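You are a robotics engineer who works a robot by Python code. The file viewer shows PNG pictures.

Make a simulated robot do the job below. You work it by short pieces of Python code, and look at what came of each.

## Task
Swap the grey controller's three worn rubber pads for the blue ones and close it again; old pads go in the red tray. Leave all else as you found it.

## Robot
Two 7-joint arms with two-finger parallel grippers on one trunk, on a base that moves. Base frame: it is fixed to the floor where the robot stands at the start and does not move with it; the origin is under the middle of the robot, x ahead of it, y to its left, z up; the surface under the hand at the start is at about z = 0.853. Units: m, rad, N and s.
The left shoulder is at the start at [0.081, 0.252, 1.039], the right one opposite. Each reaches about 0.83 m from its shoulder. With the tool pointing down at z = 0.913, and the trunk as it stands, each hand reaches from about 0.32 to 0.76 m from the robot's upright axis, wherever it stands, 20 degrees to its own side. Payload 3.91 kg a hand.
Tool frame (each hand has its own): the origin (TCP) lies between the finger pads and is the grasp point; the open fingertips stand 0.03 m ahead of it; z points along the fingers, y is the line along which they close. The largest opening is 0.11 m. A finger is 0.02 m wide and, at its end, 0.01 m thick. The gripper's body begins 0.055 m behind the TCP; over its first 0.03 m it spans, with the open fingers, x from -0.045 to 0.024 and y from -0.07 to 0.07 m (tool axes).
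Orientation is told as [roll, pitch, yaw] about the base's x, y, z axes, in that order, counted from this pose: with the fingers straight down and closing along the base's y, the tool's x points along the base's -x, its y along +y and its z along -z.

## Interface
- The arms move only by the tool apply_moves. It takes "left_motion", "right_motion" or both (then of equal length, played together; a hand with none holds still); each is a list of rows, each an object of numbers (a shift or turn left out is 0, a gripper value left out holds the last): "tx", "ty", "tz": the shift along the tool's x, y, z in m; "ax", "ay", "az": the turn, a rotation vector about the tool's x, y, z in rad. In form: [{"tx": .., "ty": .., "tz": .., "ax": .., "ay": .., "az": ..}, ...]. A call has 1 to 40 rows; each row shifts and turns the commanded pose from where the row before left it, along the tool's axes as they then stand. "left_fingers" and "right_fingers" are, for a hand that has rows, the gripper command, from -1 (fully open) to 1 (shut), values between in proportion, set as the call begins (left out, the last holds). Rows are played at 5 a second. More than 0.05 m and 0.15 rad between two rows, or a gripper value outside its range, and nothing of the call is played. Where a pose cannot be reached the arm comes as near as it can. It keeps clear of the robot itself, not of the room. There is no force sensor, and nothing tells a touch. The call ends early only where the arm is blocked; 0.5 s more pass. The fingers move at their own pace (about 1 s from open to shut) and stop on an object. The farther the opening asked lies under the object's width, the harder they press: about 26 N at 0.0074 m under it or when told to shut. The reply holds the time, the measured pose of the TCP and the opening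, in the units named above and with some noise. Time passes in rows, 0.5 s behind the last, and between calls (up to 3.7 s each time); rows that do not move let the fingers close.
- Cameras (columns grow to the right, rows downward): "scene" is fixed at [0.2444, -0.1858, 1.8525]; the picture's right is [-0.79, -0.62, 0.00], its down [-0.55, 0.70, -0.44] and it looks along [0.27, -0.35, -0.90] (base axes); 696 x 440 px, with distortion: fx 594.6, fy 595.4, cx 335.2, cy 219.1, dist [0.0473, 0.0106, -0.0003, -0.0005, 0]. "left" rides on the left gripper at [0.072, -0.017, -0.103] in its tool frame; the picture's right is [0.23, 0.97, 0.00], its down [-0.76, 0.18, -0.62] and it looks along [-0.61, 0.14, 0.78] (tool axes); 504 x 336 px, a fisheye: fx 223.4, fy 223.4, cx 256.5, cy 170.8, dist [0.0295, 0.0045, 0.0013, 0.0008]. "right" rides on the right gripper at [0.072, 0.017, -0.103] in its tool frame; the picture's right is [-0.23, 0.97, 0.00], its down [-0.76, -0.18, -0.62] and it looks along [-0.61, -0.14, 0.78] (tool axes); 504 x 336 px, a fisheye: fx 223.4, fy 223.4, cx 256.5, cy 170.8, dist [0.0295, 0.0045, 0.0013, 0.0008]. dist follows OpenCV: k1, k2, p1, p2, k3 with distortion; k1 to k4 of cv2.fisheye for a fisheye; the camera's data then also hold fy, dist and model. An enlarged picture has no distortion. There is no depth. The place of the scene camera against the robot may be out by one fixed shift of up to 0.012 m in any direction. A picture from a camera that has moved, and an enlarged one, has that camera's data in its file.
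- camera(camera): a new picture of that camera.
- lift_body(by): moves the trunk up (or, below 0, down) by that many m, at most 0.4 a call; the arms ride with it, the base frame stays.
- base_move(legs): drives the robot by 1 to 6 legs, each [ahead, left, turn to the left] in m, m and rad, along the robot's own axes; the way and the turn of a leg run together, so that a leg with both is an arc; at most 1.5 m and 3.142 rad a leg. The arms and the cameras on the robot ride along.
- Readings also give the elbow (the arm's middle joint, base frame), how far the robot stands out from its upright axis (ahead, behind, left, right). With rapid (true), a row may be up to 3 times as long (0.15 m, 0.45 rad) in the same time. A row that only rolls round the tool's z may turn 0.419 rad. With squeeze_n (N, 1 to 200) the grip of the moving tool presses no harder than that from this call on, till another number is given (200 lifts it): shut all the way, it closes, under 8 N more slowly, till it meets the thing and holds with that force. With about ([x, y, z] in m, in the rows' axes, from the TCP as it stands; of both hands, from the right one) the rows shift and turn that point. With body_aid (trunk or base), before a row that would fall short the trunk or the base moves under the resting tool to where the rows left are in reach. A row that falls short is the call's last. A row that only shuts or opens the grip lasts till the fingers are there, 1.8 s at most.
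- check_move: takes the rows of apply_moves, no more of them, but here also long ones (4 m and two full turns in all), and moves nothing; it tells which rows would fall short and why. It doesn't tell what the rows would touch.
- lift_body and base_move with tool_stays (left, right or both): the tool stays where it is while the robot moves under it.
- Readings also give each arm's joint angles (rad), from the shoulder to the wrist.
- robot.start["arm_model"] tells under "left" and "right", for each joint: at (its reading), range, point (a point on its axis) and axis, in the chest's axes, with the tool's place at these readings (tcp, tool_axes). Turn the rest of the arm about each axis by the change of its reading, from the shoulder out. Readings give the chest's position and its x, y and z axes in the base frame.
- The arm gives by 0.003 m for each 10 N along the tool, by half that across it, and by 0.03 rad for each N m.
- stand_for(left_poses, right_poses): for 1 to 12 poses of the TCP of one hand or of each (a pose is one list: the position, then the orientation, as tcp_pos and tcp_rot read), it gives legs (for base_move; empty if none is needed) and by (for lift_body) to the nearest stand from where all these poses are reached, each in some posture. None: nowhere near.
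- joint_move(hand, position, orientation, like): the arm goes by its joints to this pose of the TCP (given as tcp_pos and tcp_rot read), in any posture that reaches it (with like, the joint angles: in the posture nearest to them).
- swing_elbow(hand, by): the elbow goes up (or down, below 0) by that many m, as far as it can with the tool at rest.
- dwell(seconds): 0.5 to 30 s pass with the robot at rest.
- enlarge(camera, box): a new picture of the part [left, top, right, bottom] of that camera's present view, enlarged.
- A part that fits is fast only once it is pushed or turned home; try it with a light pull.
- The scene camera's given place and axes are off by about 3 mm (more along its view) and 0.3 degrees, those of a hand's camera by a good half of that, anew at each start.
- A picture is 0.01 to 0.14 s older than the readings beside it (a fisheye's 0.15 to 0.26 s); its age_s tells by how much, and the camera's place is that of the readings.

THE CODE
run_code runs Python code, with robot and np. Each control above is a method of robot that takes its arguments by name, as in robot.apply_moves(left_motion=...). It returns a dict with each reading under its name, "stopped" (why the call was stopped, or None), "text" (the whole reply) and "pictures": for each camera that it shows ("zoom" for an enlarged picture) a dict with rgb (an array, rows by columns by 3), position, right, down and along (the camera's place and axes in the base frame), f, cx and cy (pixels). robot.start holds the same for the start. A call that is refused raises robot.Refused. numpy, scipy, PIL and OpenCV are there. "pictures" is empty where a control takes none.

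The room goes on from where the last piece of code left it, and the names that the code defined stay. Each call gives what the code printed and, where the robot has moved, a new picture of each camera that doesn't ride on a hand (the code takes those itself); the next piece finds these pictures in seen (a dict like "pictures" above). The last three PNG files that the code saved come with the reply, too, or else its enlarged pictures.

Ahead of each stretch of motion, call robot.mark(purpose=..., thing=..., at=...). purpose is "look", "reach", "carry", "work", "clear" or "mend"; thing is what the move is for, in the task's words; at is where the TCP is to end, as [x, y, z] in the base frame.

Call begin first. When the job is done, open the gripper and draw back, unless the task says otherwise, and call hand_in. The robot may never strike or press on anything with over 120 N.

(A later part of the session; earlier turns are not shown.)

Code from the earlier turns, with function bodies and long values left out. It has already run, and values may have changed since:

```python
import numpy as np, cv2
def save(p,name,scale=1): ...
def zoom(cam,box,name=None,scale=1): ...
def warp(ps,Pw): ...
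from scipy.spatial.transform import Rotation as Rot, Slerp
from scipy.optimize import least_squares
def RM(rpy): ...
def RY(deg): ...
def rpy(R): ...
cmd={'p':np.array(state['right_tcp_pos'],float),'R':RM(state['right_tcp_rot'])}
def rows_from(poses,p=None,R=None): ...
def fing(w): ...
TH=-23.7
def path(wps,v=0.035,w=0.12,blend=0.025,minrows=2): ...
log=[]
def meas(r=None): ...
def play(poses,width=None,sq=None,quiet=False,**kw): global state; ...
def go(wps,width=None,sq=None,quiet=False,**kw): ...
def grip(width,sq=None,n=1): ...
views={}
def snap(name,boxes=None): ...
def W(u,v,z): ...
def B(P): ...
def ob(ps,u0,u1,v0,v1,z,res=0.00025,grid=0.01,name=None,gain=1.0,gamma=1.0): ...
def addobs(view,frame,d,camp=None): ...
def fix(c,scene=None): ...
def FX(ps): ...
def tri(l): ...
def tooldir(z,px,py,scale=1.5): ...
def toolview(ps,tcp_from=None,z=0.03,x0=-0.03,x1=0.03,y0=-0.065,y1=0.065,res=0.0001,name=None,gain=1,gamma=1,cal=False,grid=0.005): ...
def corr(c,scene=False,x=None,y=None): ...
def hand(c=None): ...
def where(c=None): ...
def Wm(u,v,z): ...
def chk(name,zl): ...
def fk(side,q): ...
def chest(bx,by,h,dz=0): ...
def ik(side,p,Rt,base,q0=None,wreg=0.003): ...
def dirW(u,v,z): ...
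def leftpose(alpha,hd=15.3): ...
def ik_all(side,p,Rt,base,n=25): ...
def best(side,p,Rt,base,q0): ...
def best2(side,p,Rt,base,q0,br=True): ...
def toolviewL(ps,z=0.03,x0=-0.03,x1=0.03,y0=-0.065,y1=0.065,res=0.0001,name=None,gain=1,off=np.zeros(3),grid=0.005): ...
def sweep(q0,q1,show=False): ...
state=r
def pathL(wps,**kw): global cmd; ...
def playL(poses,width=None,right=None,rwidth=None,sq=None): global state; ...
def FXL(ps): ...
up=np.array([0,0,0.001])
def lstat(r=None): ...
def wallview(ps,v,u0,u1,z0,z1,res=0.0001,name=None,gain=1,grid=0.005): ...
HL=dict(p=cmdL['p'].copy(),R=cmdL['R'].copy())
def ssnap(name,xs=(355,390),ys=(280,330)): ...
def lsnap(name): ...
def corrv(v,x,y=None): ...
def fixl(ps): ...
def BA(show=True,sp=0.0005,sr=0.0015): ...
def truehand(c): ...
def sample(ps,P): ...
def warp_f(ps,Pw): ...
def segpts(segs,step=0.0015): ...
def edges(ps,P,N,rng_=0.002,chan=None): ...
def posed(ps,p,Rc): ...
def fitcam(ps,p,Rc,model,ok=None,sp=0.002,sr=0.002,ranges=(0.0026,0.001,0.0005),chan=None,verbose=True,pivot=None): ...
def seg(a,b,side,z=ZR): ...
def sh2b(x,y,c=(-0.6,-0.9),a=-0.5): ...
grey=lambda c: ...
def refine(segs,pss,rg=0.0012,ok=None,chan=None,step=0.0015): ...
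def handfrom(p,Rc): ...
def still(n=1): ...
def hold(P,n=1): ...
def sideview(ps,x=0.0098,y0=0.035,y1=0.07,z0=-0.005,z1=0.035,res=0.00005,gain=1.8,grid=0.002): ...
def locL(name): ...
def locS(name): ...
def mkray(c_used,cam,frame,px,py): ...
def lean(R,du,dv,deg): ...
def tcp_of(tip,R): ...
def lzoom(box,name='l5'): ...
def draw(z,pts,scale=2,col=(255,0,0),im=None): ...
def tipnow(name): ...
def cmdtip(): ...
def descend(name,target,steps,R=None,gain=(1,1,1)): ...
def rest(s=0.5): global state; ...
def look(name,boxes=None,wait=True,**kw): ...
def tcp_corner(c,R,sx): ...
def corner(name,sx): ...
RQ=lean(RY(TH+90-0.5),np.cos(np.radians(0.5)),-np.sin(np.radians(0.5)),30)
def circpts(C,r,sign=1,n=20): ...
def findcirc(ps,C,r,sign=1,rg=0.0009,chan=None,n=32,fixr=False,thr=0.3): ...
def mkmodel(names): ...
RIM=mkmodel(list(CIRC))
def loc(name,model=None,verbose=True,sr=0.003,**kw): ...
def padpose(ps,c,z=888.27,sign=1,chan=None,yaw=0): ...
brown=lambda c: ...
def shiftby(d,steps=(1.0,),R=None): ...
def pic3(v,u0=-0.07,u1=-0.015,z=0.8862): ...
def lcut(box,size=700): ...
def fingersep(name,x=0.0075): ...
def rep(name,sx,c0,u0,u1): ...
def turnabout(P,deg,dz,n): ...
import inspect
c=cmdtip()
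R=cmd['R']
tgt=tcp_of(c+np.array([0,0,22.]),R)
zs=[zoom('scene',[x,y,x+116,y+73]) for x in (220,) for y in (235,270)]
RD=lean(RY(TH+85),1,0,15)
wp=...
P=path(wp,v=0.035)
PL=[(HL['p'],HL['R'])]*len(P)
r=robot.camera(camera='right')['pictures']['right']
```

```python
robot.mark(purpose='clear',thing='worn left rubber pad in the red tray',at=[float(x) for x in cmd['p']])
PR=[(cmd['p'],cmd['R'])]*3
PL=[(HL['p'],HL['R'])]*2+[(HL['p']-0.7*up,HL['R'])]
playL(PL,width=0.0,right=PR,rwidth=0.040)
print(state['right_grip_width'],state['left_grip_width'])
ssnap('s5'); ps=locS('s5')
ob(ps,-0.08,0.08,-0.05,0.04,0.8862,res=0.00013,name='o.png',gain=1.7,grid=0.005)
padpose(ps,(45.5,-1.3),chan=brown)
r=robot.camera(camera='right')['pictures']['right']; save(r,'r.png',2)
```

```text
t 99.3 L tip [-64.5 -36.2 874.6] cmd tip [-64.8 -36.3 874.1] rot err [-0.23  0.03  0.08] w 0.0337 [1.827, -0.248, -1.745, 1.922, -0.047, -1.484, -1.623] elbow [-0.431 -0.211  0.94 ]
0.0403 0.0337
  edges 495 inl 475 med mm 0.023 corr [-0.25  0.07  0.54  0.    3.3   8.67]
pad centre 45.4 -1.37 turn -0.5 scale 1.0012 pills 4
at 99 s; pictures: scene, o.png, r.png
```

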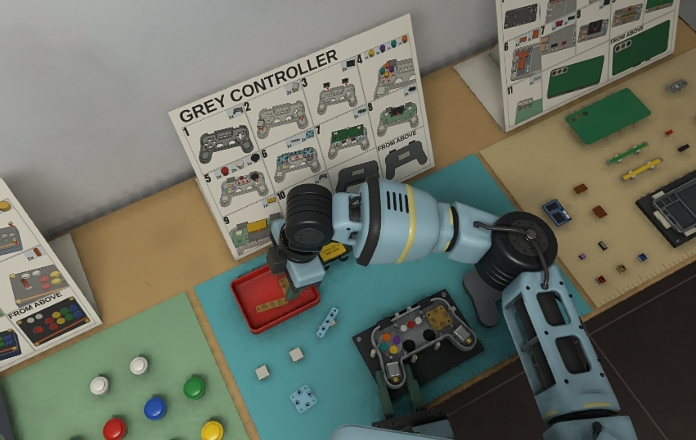

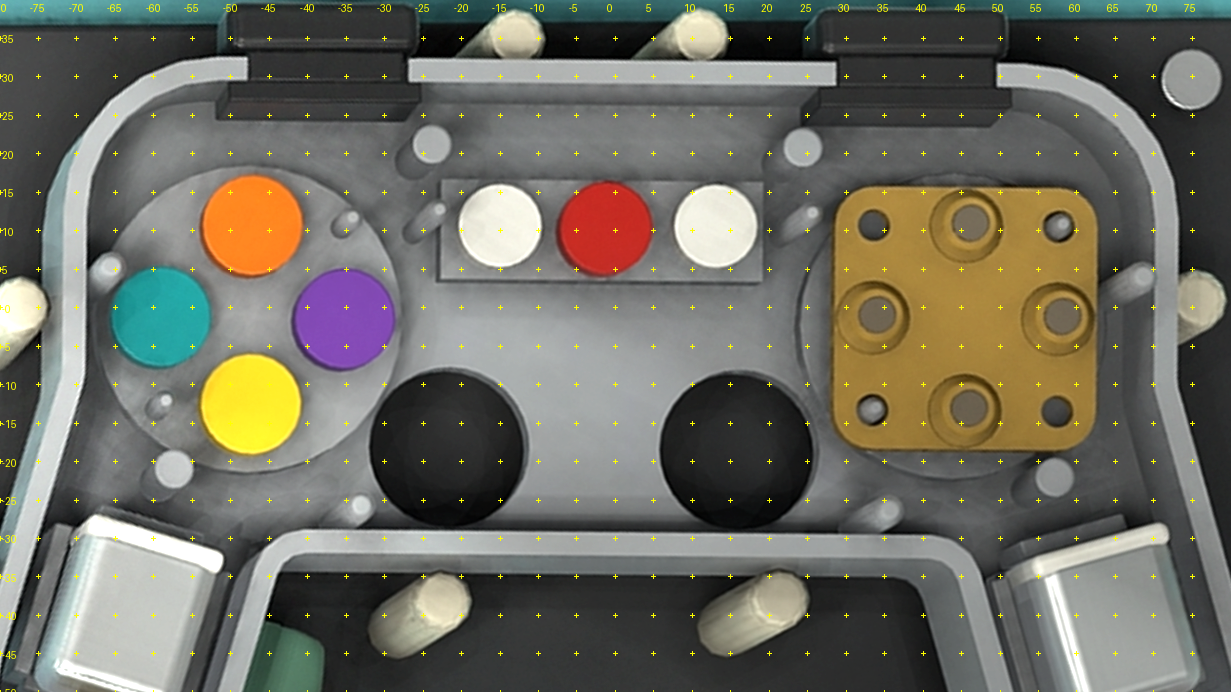

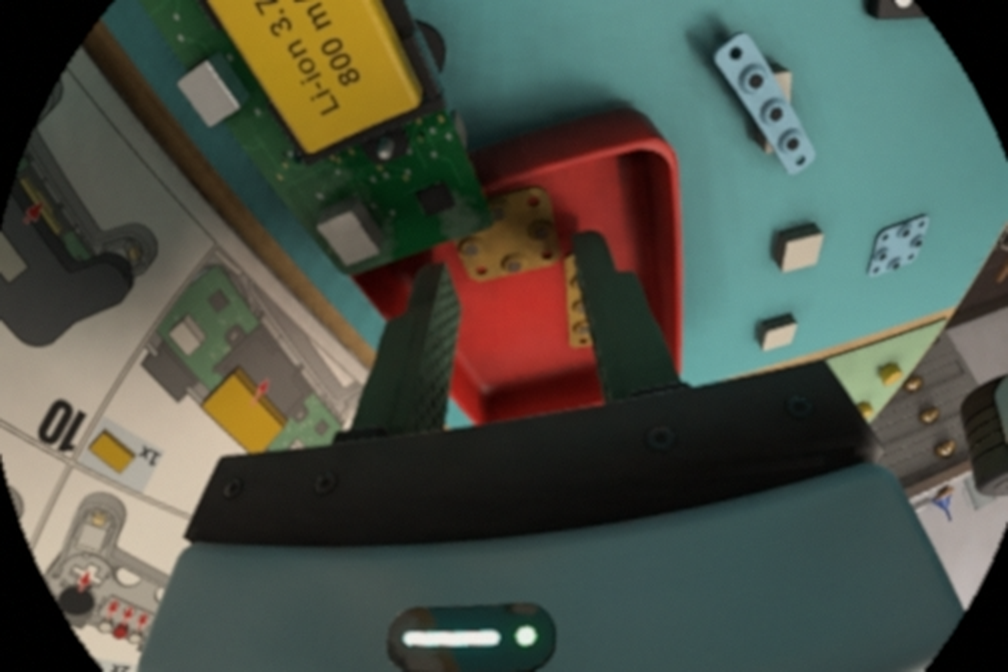

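```python
print(np.degrees(rpy(RQ)), np.degrees(rpy(lean(RY(TH+89.5),1,0,30))))
RQ2=lean(RY(TH+89.5),-1,0,30)
Rm=lean(RY(TH+87),1,0,8)
wp=[(tcp_corner((-143,172,915),RD,1),RD),(tcp_corner((38,3,925),RQ2,-1),RQ2),(tcp_corner((44,-2.9,899.5),RQ2,-1),RQ2)]
P=path(wp,v=0.04,w=0.13)
print(len(P)); t=robot.check_move(right_motion=rows_from(P))['text']; print(t)
if 'every row' in t:
    robot.mark(purpose='reach',thing='worn right rubber pad',at=[float(x) for x in tcp_corner((44,-2.7,885.5),RQ2,-1)])
    play(P[:3]); play(P[3:],width=0.032) if False else None
```

```text
[  0.  -30.   65.8] [  0.28866903 -29.99874043  65.72265462]
11
every row is in reach
t 100.4 n 3 tcp [ 0.5109 -0.4276  0.9502] rot deg [  0.92 -10.31  61.54] err mm [ 1.16 -2.89  2.18] w 0.0403 q [2.147, 0.866, -1.278, 1.548, 1.639, -1.693, -0.346]
at 100 s; pictures: scene
```

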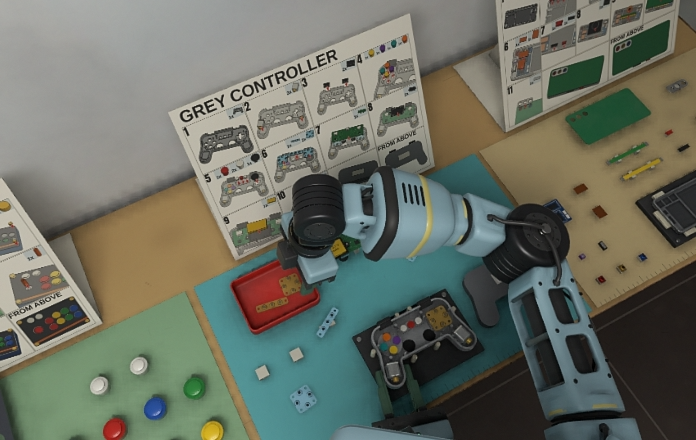

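```python
play(P[3:],width=0.032)
RB4=[(170,40,270,140),(170,120,270,220),(250,40,350,140),(250,120,350,220),(200,190,300,290),(280,190,380,290)]
rest()
full=robot.camera(camera='right')['pictures']['right']; save(full,'r.png',2)
save(lcut([240,30,420,190],900),'l.png')
```

```text
t 102.3 n 8 tcp [ 0.2993 -0.5125  0.9304] rot deg [-0.4  29.85 65.72] err mm [ 0.07 -1.45 -0.51] w 0.0321 q [2.712, 1.115, -2.018, 2.243, 1.758, -1.991, -0.059]
t 102.8 read tip [ 53.4  -2.2 904.4] w 0.0321 [2.712, 1.115, -2.018, 2.241, 1.758, -1.991, -0.061]
at 103 s; pictures: scene, r.png, l.png
```

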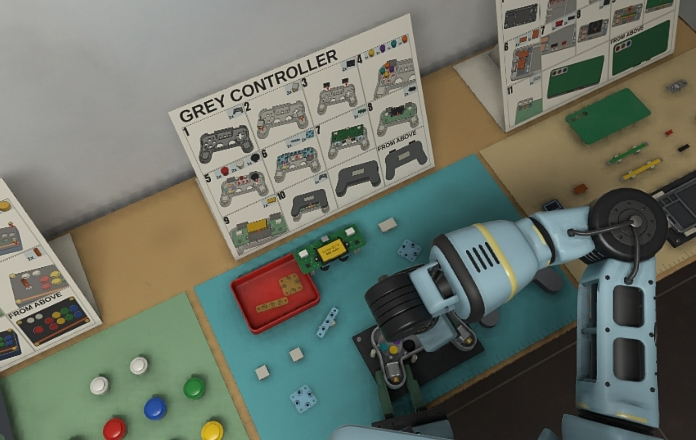

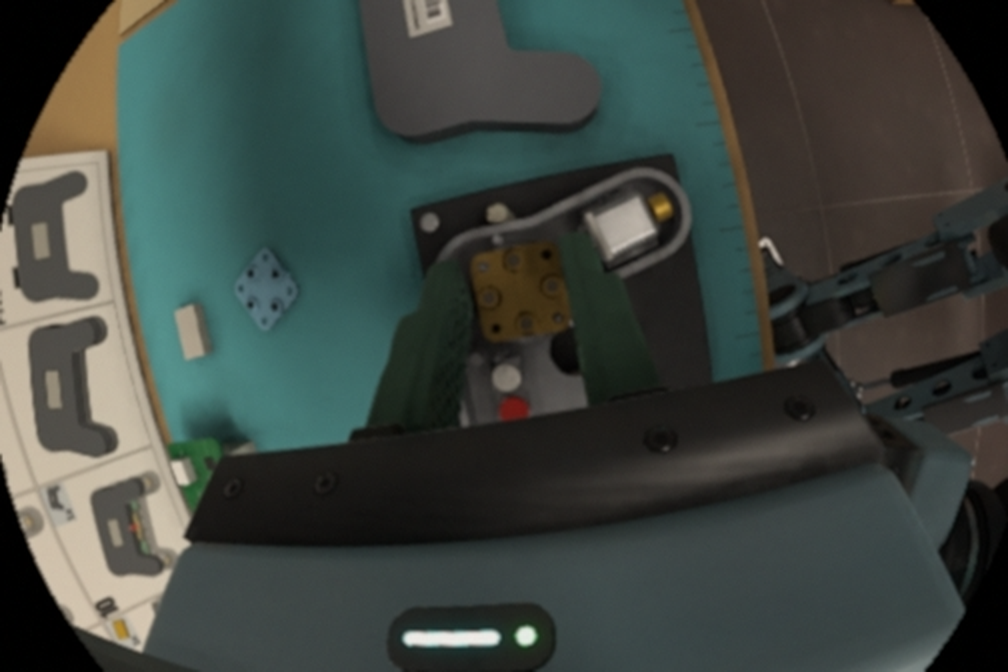

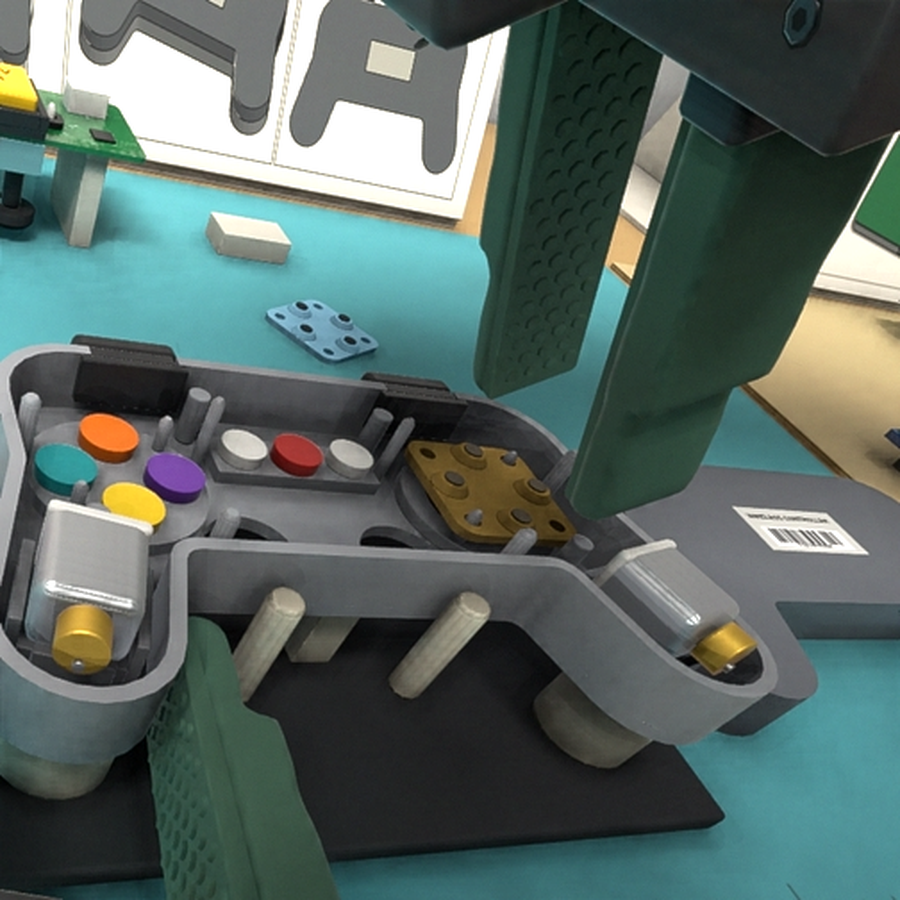

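```python
RB4=[(205,90,285,170),(270,70,350,150),(215,140,295,220)]
v=look('v40',RB4,wait=False)
print('corner',corner('v40',-1)); padpose(v['ps'],(45.4,-1.4),chan=brown)
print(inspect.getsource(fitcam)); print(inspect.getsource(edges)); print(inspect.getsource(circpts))
print(type(RIM),[np.shape(x) for x in RIM])
ob(v['ps'],0.0,0.095,-0.085,0.04,0.8912,res=0.00013,name='o.png',gain=2.0,grid=0.005)
```

```text
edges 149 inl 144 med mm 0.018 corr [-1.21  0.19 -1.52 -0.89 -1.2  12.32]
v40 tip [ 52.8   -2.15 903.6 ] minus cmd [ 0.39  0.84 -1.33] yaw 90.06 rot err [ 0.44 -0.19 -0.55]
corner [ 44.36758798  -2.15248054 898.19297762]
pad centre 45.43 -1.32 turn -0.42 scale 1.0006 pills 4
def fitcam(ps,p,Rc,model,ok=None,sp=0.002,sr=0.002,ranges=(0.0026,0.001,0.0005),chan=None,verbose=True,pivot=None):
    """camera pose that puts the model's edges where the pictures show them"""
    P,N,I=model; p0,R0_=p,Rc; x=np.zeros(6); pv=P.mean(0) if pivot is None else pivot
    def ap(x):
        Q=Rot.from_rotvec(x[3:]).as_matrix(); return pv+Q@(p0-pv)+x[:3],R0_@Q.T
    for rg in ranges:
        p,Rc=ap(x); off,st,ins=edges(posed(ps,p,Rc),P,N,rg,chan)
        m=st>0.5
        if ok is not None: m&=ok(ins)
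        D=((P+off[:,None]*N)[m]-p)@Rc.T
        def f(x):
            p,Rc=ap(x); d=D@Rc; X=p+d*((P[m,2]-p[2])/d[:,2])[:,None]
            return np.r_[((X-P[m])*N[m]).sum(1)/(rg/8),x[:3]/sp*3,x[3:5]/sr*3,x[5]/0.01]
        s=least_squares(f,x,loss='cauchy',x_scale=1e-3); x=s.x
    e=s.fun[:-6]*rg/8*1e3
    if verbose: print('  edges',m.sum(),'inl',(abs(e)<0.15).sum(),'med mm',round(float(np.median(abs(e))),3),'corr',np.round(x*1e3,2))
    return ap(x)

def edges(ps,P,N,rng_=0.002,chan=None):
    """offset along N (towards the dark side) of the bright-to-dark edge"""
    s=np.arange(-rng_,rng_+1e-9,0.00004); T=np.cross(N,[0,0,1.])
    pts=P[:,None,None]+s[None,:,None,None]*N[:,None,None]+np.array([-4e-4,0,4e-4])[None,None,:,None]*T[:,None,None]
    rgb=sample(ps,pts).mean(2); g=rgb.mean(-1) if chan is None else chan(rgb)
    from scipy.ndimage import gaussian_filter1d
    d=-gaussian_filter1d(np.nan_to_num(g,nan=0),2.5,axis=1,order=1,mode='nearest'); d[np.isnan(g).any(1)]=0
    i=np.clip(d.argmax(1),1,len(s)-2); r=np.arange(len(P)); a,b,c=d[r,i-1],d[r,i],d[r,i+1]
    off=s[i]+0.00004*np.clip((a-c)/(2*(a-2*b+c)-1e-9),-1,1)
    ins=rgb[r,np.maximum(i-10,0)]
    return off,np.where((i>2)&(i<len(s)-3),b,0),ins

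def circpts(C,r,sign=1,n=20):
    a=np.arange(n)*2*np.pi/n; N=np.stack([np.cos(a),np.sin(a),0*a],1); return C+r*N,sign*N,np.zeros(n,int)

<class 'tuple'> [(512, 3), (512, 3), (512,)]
at 103 s; pictures: o.png
```

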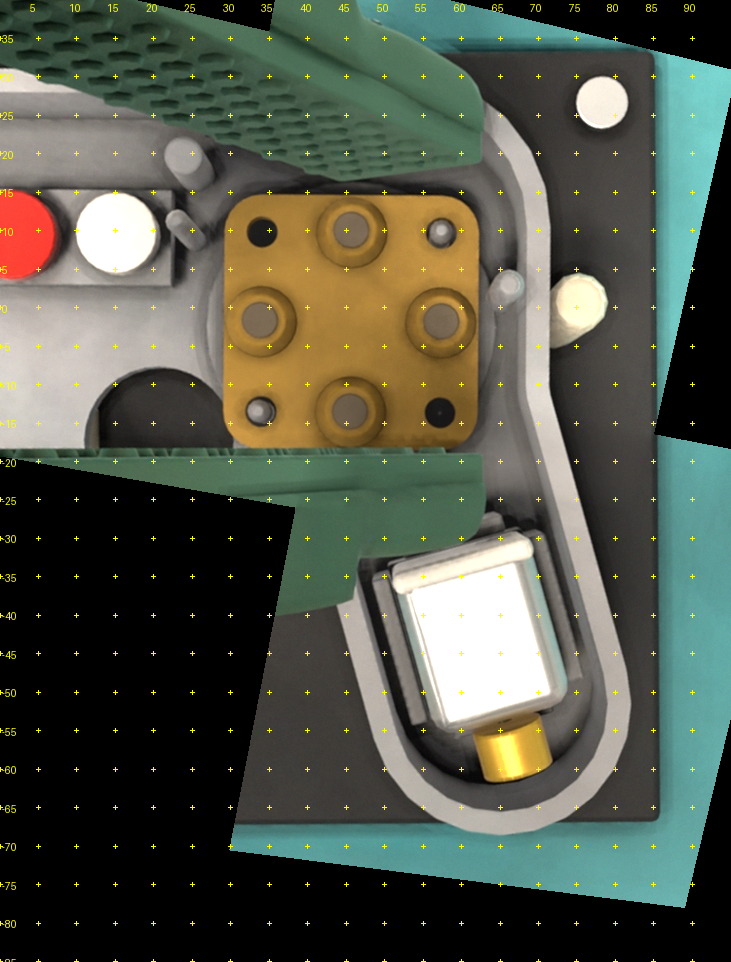

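```python
for t,p,R,pm,Rm_,w in log:
    if 60<t<96:
        print(t,'cmd corner',np.round(B(p+R@np.array([0.01,0,0.0305]))*1e3,1),'read',np.round(B(pm+Rm_@np.array([0.01,0,0.0305]))*1e3,1),'rpy',np.round(np.degrees(rpy(R)),1),'w',w)
for n in ['v%d'%i for i in range(28,40)]:
    v=views[n]
    if 'hand' in v:
        p,R=v['cmd']; print(n,'corner',np.round(corner(n,1),2),'cmd',np.round(B(p+R@np.array([0.01,0,0.0305]))*1e3,1),'w',v['w'],end=' ')
        try: padpose(v['ps'],(-46.9,-0.6),chan=brown)
        except Exception as e: print('x')
```

```text
64.9 cmd corner [ 16.6   8.9 893.6] read [ 15.8   9.4 894.6] rpy [-15.   -0.1  65.8] w 0.0001
67.1 cmd corner [ 16.5  10.5 885. ] read [ 16.8  12.1 885.7] rpy [-15.   -0.1  65.8] w 0.0151
68.1 cmd corner [ 16.5  10.5 884.3] read [ 15.5  10.5 885.3] rpy [-15.   -0.1  65.8] w 0.0151
68.7 cmd corner [ 16.5  10.5 884.3] read [ 15.3  10.7 885.1] rpy [-15.   -0.1  65.8] w 0.0112
70.6 cmd corner [ 16.3  10.5 898.3] read [ 16.1  10.1 899.3] rpy [-15.   -0.1  65.8] w 0.0111
74.0 cmd corner [-170.2  156.3  859. ] read [-170.6  157.9  861.2] rpy [ 0.   0.  56.3] w 0.0111
77.5 cmd corner [-44.8  -1.4 900. ] read [-44.   -2.1 900.5] rpy [  0.  -30.   65.8] w 0.0317
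79.2 cmd corner [-46.  -1. 888.] read [-46.8  -0.4 888.5] rpy [  0.  -30.   65.8] w 0.0314
80.3 cmd corner [-45.1  -2.2 887.9] read [-46.2  -0.7 889.2] rpy [  0.  -30.   65.8] w 0.0291
81.6 cmd corner [-45.1  -1.4 888.1] read [-46.5  -1.1 889. ] rpy [  0.  -30.   65.8] w 0.0353
83.6 cmd corner [-45.1  -3.1 887.8] read [-43.4  -2.2 887.7] rpy [  0.  -30.   65.8] w 0.032
85.4 cmd corner [-45.9  -0.6 888.3] read [-44.2  -2.3 887.6] rpy [  0.  -30.   65.8] w 0.0351
86.6 cmd corner [-45.9  -1.3 884.7] read [-45.2  -1.1 886.4] rpy [  0.  -30.   65.8] w 0.0351
87.7 cmd corner [-45.3  -0.3 882.2] read [-46.2  -1.7 886.9] rpy [  0.  -30.   65.8] w 0.035
88.9 cmd corner [-45.8  -1.7 885.4] read [-46.3  -1.8 886.6] rpy [  0.  -30.   65.8] w 0.0353
89.7 cmd corner [-45.8  -1.7 885.4] read [-47.3  -1.6 885.4] rpy [  0.  -30.   65.8] w 0.0332
90.8 cmd corner [-45.8  -1.9 890.4] read [-46.3  -2.  887.7] rpy [  0.  -30.   65.8] w 0.0331
93.5 cmd corner [-45.2  -2.4 894.1] read [-44.5  -1.1 892.8] rpy [  0.  -30.   68.3] w 0.0331
95.5 cmd corner [-45.2  -2.4 916.1] read [-46.6  -3.2 915.3] rpy [  0.  -30.   68.3] w 0.0331
v28 corner [ 15.98  10.43 896.52] cmd [ 16.3  10.5 898.3] w 0.0111 pills 1
v29 corner [-43.57  -1.79 899.14] cmd [-44.8  -1.4 900. ] w 0.0317 pad centre -46.42 -0.35 turn -0.59 scale 0.9966 pills 4
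v30 corner [-46.02  -0.46 887.04] cmd [-46.  -1. 888.] w 0.0314 pad centre -46.26 -0.42 turn -0.39 scale 0.9944 pills 4
v31 corner [-45.03  -1.14 887.53] cmd [-45.1  -2.2 887.9] w 0.0291 pad centre -46.29 -0.73 turn -0.74 scale 0.9906 pills 4
v32 corner [-45.03  -2.25 887.33] cmd [-45.1  -1.4 888.1] w 0.0353 pad centre -46.66 -0.12 turn -0.63 scale 0.9917 pills 4
v33 corner [-43.83  -2.   886.26] cmd [-45.1  -3.1 887.8] w 0.0317 pad centre -46.53 -1.04 turn -0.68 scale 0.9968 pills 4
v34 corner [-44.52  -1.95 886.27] cmd [-45.9  -0.6 888.3] w 0.0351 pad centre -46.54 -1.05 turn -0.14 scale 0.9919 pills 4
v35 corner [-45.37  -1.99 885.61] cmd [-45.9  -1.3 884.7] w 0.0348 pad centre -47.01 -0.93 turn -1.1 scale 0.9985 pills 4
v36 corner [-45.42  -1.72 884.27] cmd [-45.3  -0.3 882.2] w 0.035 pad centre -47.01 -0.99 turn -1.25 scale 0.9993 pills 4
v37 corner [-45.51  -1.23 885.01] cmd [-45.8  -1.9 890.4] w 0.0331 pad centre -47.97 -0.85 turn -1.85 scale 1.0105 pills 4
v38 corner [-45.52  -1.19 886.51] cmd [-45.8  -1.9 893.1] w 0.0331 pills 1
v39 corner [-44.69  -1.49 889.35] cmd [-45.2  -2.4 894.1] w 0.0331 pills 0
at 103 s; pictures: none, as the robot has not moved
```

```python
def cmdcorner(sx): return B(cmd['p']+cmd['R']@np.array([sx*0.010,0,0.0305]))*1e3
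def cpath(name,sx,pts,R=None):
    """rows that bring the measured corner to these shell points"""
    R=cmd['R'] if R is None else R; off=cmdcorner(sx)-corner(name,sx)
    return [(tcp_corner(np.array(p)+off,R,sx),R) for p in pts]
RQ3=Rot.from_euler('z',-0.35,degrees=True).as_matrix()@RQ2
print(cmdcorner(-1)-corner('v40',-1))
P=cpath('v40',-1,[(44.5,-2.3,895.5),(44.5,-2.3,891.5),(44.5,-2.3,889),(44.5,-2.5,887.8),(44.5,-3.3,887.1),(44.5,-3.7,886.9)],RQ3)
robot.mark(purpose='reach',thing='worn right rubber pad',at=[float(x) for x in P[-1][0]])
play(P)
v=look('v41',RB4); print('corner',corner('v41',-1),'cmd',cmdcorner(-1)); padpose(v['ps'],(45.4,-1.7),chan=brown)
ob(v['ps'],0.02,0.075,-0.035,0.035,0.8862,res=0.00008,name='o.png',gain=2.0,grid=0.002)
save(lcut([310,80,380,150],900),'l.png')
```

```text
[-0.36758798 -0.74751946  1.30702238]
t 104.1 n 6 tcp [ 0.2976 -0.5102  0.9213] rot deg [-0.34 29.74 65.2 ] err mm [-0.19  0.37  1.68] w 0.0321 q [2.69, 1.115, -2.025, 2.25, 1.744, -1.974, -0.04]
t 104.6 read tip [ 52.1  -4.7 895.5] w 0.0321 [2.69, 1.115, -2.025, 2.25, 1.744, -1.974, -0.04]
  edges 128 inl 124 med mm 0.014 corr [-0.27  0.51  0.   -4.95 -5.15 12.57]
v41 tip [ 51.84  -4.26 893.65] minus cmd [-0.7   0.32  0.01] yaw 89.48 rot err [ 0.58 -0.06 -0.35]
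corner [ 43.42707039  -4.17917732 888.22122308] cmd [ 44.13241202  -4.44751946 888.20702238]
pad centre 45.41 -1.32 turn -0.35 scale 1.0014 pills 4
at 105 s; pictures: scene, o.png, l.png
```

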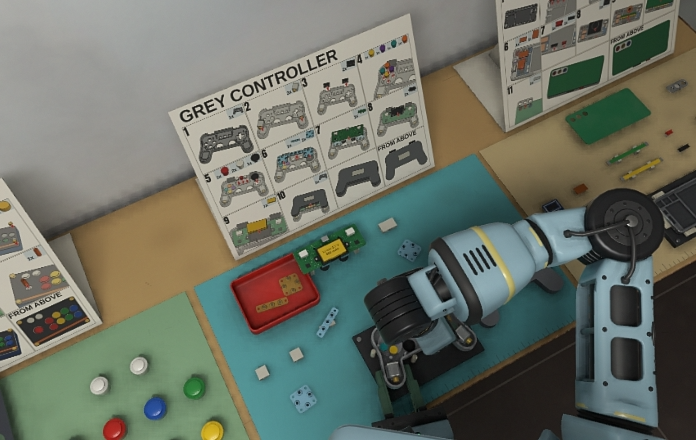

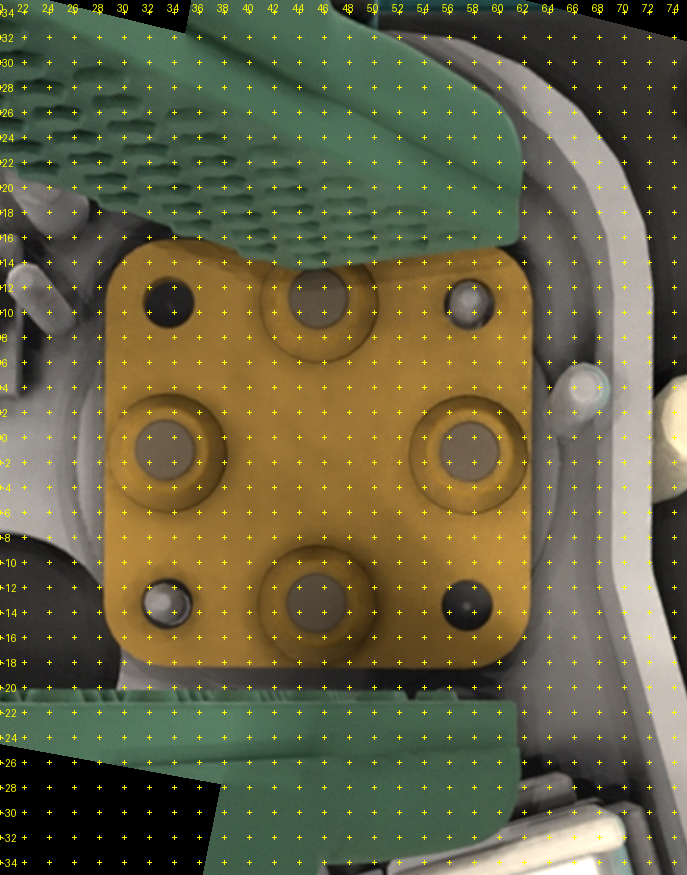

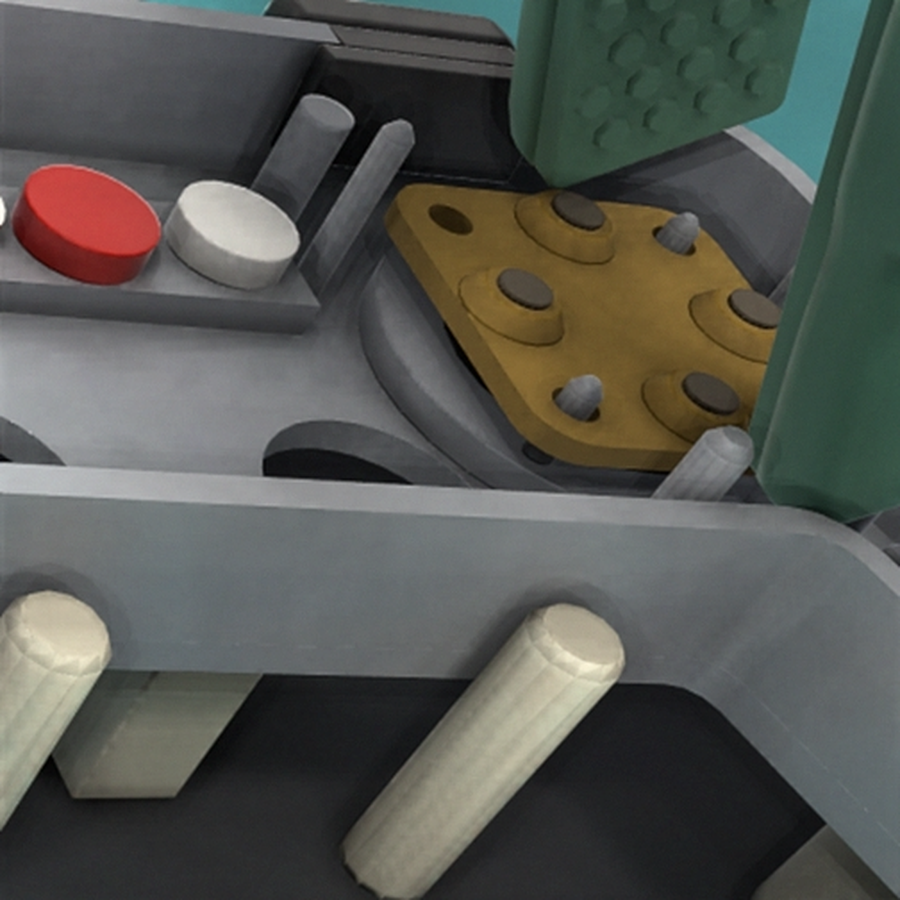

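```python
R=cmd['R']; c=cmdcorner(-1)
P=[(tcp_corner(c+np.array([0.4,0.0,-1.0]),R,-1),R)]*3
robot.mark(purpose='work',thing='worn right rubber pad (slide it within its play)',at=[float(x) for x in P[-1][0]])
play(P,width=0.0287,sq=14)
v=look('v42',RB4); print('corner',corner('v42',-1),'cmd',cmdcorner(-1)); padpose(v['ps'],(45.4,-1.7),chan=brown)
ob(v['ps'],0.02,0.075,-0.035,0.035,0.8862,res=0.00008,name='o.png',gain=2.0,grid=0.002)
save(lcut([310,80,380,150],900),'l.png')
```

```text
t 105.3 n 3 tcp [ 0.2986 -0.5105  0.9197] rot deg [-0.63 29.74 65.03] err mm [0.97 0.44 1.08] w 0.0285 q [2.688, 1.115, -2.025, 2.251, 1.738, -1.972, -0.038]
t 105.8 read tip [ 52.   -3.8 893.7] w 0.0285 [2.688, 1.115, -2.025, 2.251, 1.738, -1.972, -0.038]
  edges 122 inl 120 med mm 0.014 corr [-1.51  0.2  -0.8  -7.27 -3.36 13.01]
v42 tip [ 51.87  -3.65 893.  ] minus cmd [-1.07  0.94  0.36] yaw 89.29 rot err [ 0.86  0.01 -0.19]
corner [ 43.45956145  -3.53175131 887.56842606] cmd [ 44.53241202  -4.44751946 887.20702238]
pad centre 45.45 -1.95 turn -0.34 scale 1.0 pills 4
at 106 s; pictures: scene, o.png, l.png
```

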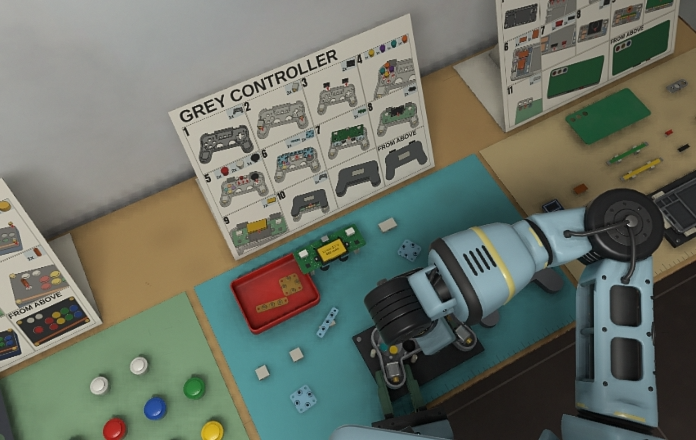

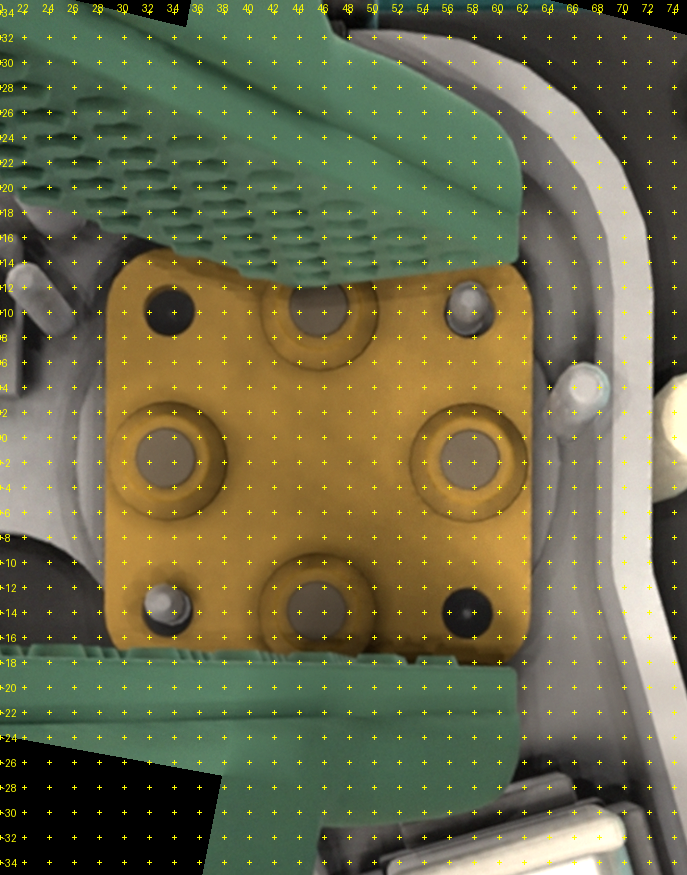

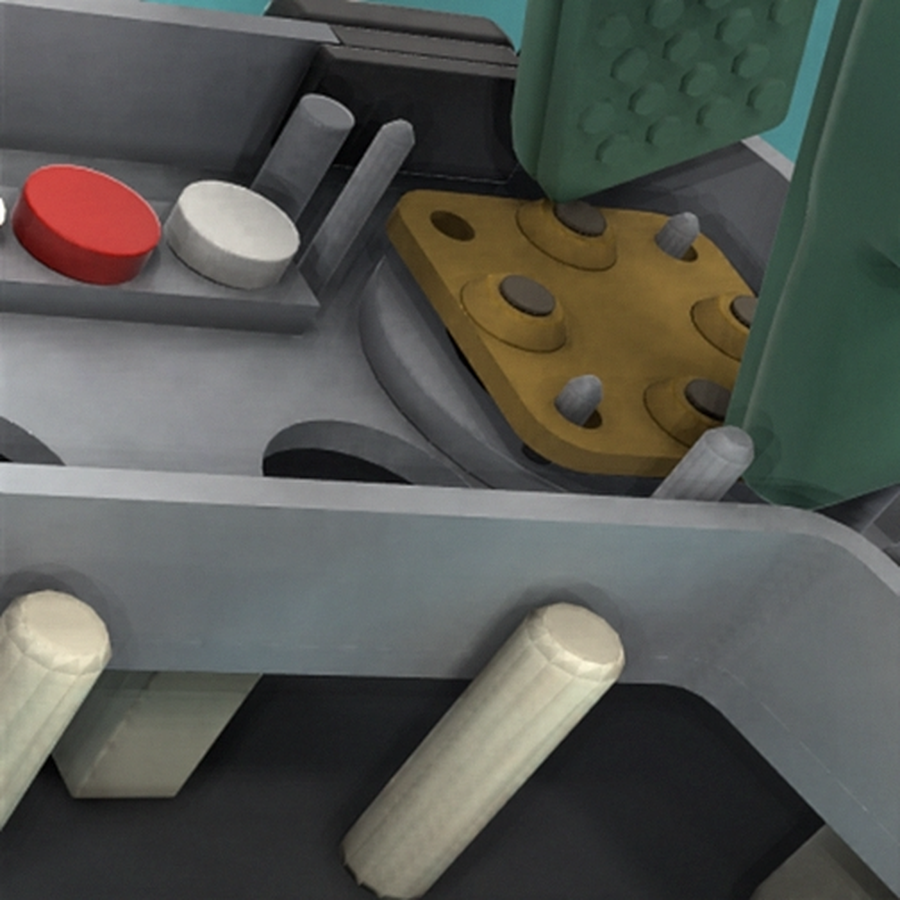

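```python
R=cmd['R']
cc=lambda u,v,z:(tcp_corner((u,v,z),R,-1),R)
robot.mark(purpose='reach',thing='worn right rubber pad',at=[float(x) for x in cc(44.4,-2.6,885.6)[0]])
play([cc(44.5,-4.4,889.8)])
play([cc(44.5,-3.9,889.8),cc(44.5,-3.2,889.8),cc(44.5,-2.2,889.4),cc(44.5,-1.75,888.2),cc(44.5,-1.75,886.2),cc(44.5,-1.75,884.4),cc(44.5,-1.75,883.2)],width=0.0351)
v=look('v43',RB4); print('corner',corner('v43',-1),'cmd',cmdcorner(-1)); padpose(v['ps'],(45.4,-1.9),chan=brown)
ob(v['ps'],0.02,0.075,-0.035,0.035,0.8862,res=0.00008,name='o.png',gain=2.0,grid=0.002)
save(lcut([310,80,380,150],900),'l.png')
```

```text
t 106.3 n 1 tcp [ 0.2982 -0.5111  0.9222] rot deg [-0.29 29.74 65.26] err mm [ 0.51 -0.18  0.99] w 0.0277 q [2.688, 1.117, -2.023, 2.25, 1.742, -1.976, -0.042]
t 108.4 n 7 tcp [ 0.3002 -0.51    0.9176] rot deg [-0.34 30.08 65.09] err mm [0.08 1.99 2.99] w 0.035 q [2.676, 1.108, -2.025, 2.241, 1.733, -1.974, -0.04]
t 108.9 read tip [ 50.8  -2.6 891.2] w 0.0342 [2.676, 1.108, -2.025, 2.241, 1.731, -1.972, -0.038]
  edges 137 inl 121 med mm 0.019 corr [-0.97 -0.62 -0.25 -1.42 -1.11  5.93]
v43 tip [ 51.65  -2.79 890.73] minus cmd [-1.26 -0.9   2.1 ] yaw 89.07 rot err [ 0.14  0.25 -0.  ]
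corner [ 43.26470072  -2.65154521 885.26157442] cmd [ 44.5   -1.75 883.2 ]
pad centre 45.47 -1.24 turn -0.14 scale 0.999 pills 4
at 109 s; pictures: scene, o.png, l.png
```

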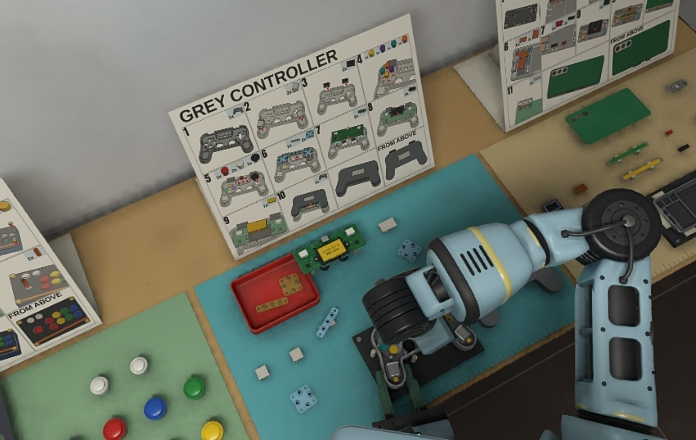

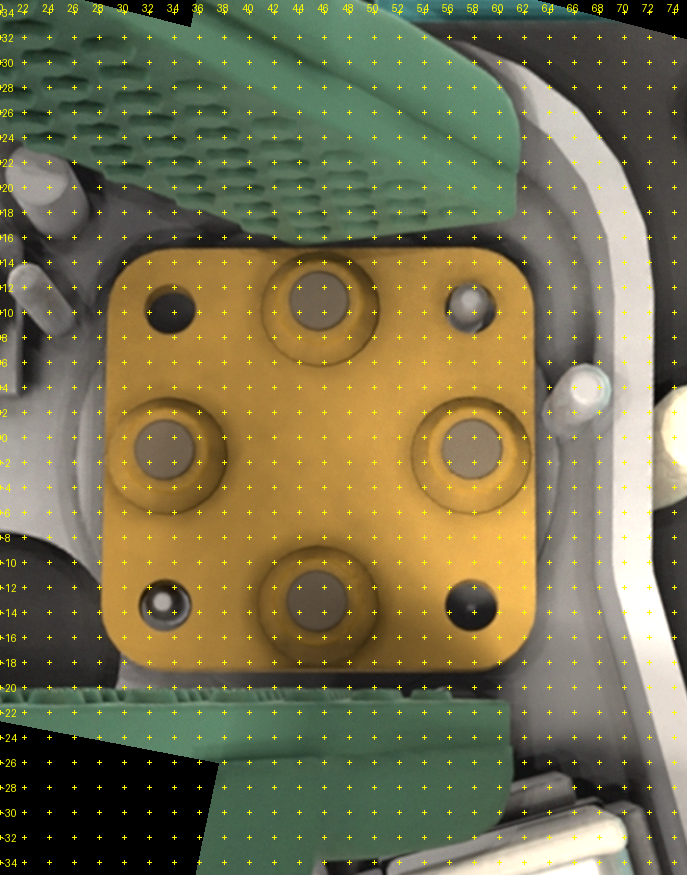

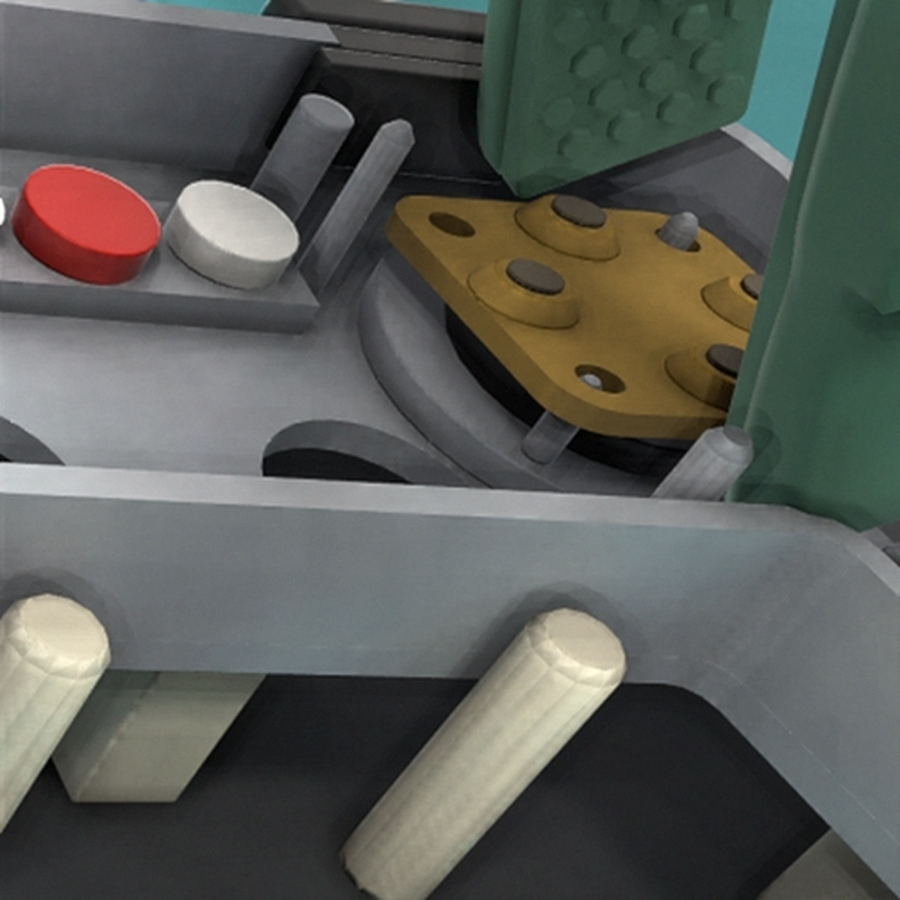

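```python
play([cc(44.7,-1.2,882.4),cc(44.7,-1.1,881.4)])
v=look('v44',RB4); print('corner',corner('v44',-1),'cmd',cmdcorner(-1)); padpose(v['ps'],(45.4,-1.9),chan=brown)
ob(v['ps'],0.02,0.075,-0.035,0.035,0.8862,res=0.00008,name='o.png',gain=2.0,grid=0.002)
save(lcut([310,80,380,150],900),'l.png')
```

```text
t 109.5 n 2 tcp [ 0.3    -0.511   0.9169] rot deg [-0.46 30.08 65.03] err mm [-0.63  1.43  4.09] w 0.0342 q [2.674, 1.112, -2.025, 2.241, 1.726, -1.97, -0.044]
t 110.0 read tip [ 52.   -2.3 890.7] w 0.0342 [2.672, 1.112, -2.025, 2.241, 1.726, -1.97, -0.045]
  edges 136 inl 131 med mm 0.014 corr [-0.68  0.47 -0.76 -3.86 -5.49  6.01]
v44 tip [ 51.63  -2.19 889.7 ] minus cmd [-1.48 -0.96  2.87] yaw 89.07 rot err [0.54 0.19 0.  ]
corner [ 43.23635226  -2.05062598 884.24275102] cmd [ 44.7  -1.1 881.4]
pills 1
at 110 s; pictures: scene, o.png, l.png
```

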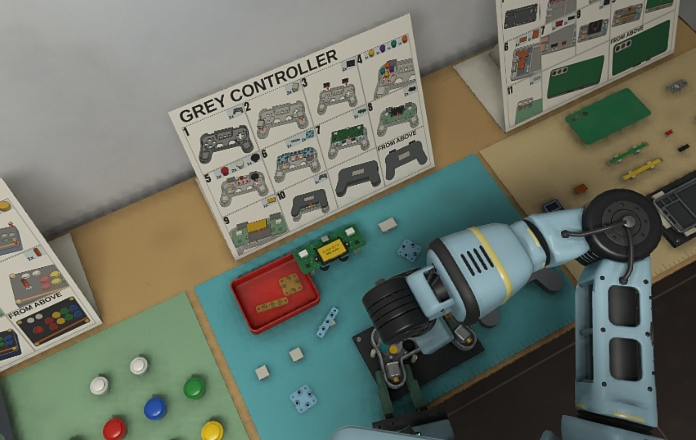

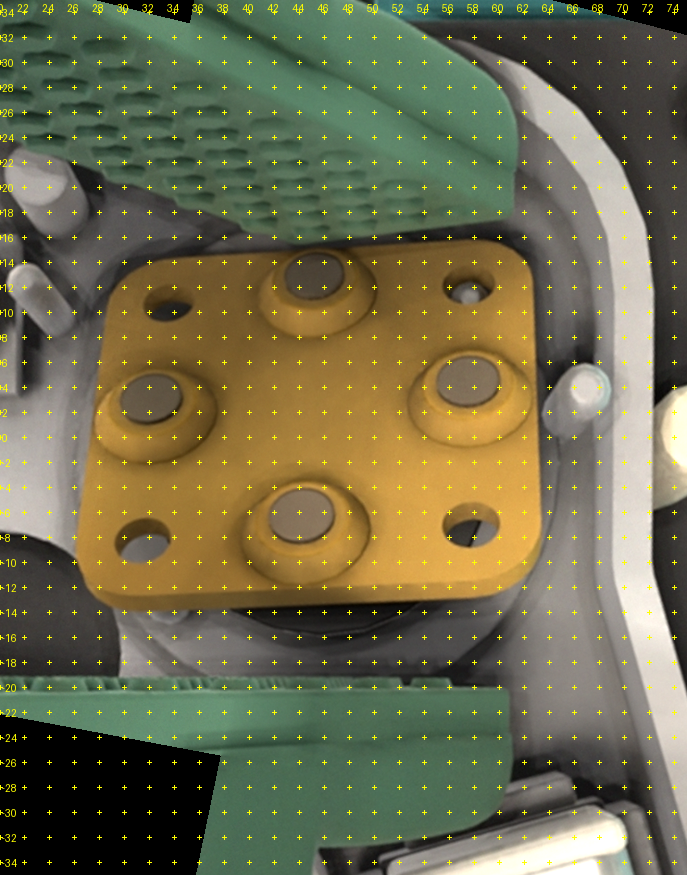

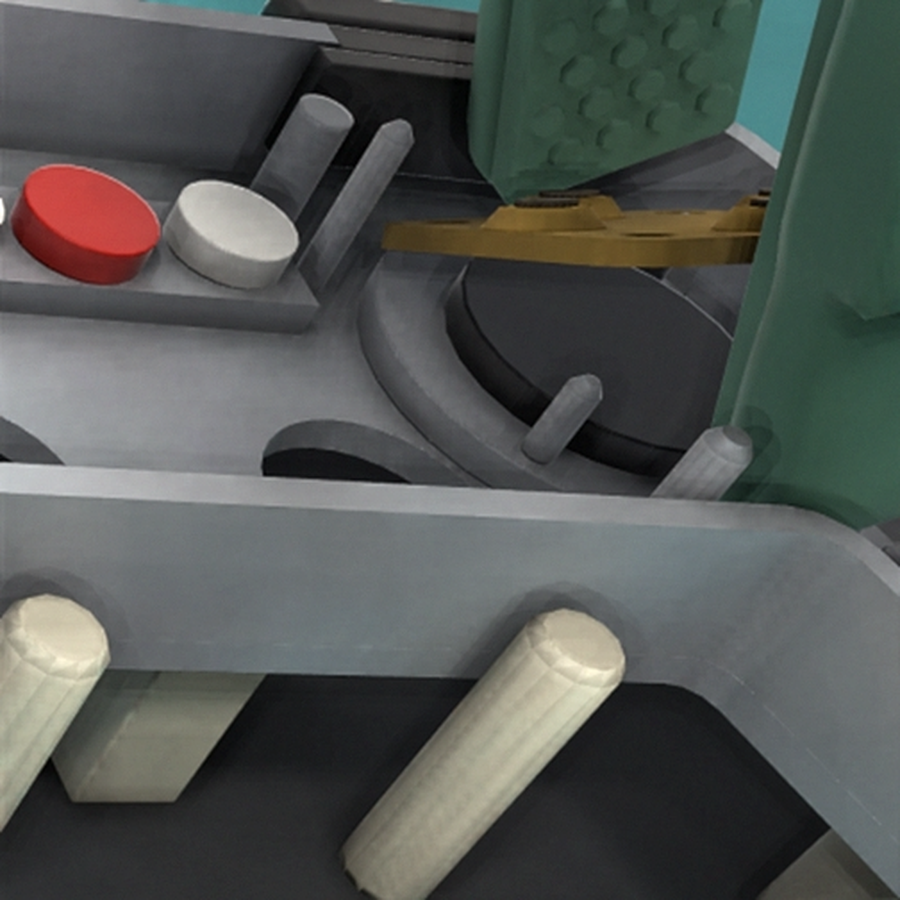

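```python
def padfit(ps,cam,obs,z,x0):
    """obs: list of (model xyz mm, ortho uv mm at plane z). pad frame: origin at the centre of the underside"""
    C=B(cam)*1e3; M=np.array([o[0] for o in obs],float); U=np.array([o[1] for o in obs],float)
    def f(x):
        X=Rot.from_rotvec(x[3:]).apply(M)+x[:3]; d=X-C; return (C[:2]+d[:,:2]*((z-C[2])/d[:,2])[:,None]-U).ravel()
    s=least_squares(f,x0); print('rms',np.sqrt(np.mean(s.fun**2)).round(3)); return s.x
v=views['v44']; print(B(v['cam'][0])*1e3)
obs=[((0,12,4.07),(45.1,12.95)),((-12,0,4.07),(32.15,3.1)),((12,0,4.07),(57.45,4.7)),((0,-12,4.07),(44.15,-6.25)),
     ((-12,12,2),(33.5,10.8)),((12,12,2),(57.45,12.25)),((-12,-12,2),(31.45,-8.2)),((12,-12,2),(57.65,-7.0))]
x=padfit(v['ps'],v['cam'][0],obs,886.2,[45,2,893,-0.6,0,0]); Rp=Rot.from_rotvec(x[3:]); print(x[:3],Rp.as_euler('xyz',degrees=True))
for n,m in [('far top mid',(-2,17,2)),('far bot mid',(-2,17,0)),('far top u+2',(2,17,2)),('near bot',(0,-17,0)),('near top',(0,-17,2)),('far hole bot',(12,12,0)),('far hole top',(12,12,2)),('farleft bot',(-13,17,0)),('farright bot',(13,17,0)),('far pill',(0,12,4.07)),('far pill edge',(0,14.4,4.07))]:
    print(n,np.round(Rp.apply(m)+x[:3],2))
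save(lcut([335,85,365,115],900),'l.png')
ob(v['ps'],0.035,0.065,0.005,0.025,0.8845,res=0.00003,name='o.png',gain=2.4,grid=0.001)
zs=[zoom('scene',[400,290,470,350])]; save(zs[0],'s.png',1)
```

```text
[  48.56083001  -20.56202529 1038.68903649]
rms 0.045
[ 45.33651334   0.16260984 892.02197548] [-33.24358044  -6.03706019   2.30386981]
far top mid [ 43.54  15.42 884.21]
far bot mid [ 43.76  14.33 882.54]
far top u+2 [ 47.51  15.58 884.63]
near bot [ 44.93 -14.08 901.29]
near top [ 44.71 -12.99 902.95]
far hole bot [ 57.55  10.7  886.74]
far hole top [ 57.33  11.79 888.41]
farleft bot [ 32.83  13.89 881.39]
farright bot [ 58.66  14.93 884.12]
far pill [ 45.18  12.43 888.87]
far pill edge [ 45.23  14.44 887.56]
at 110 s; pictures: l.png, o.png, s.png
```

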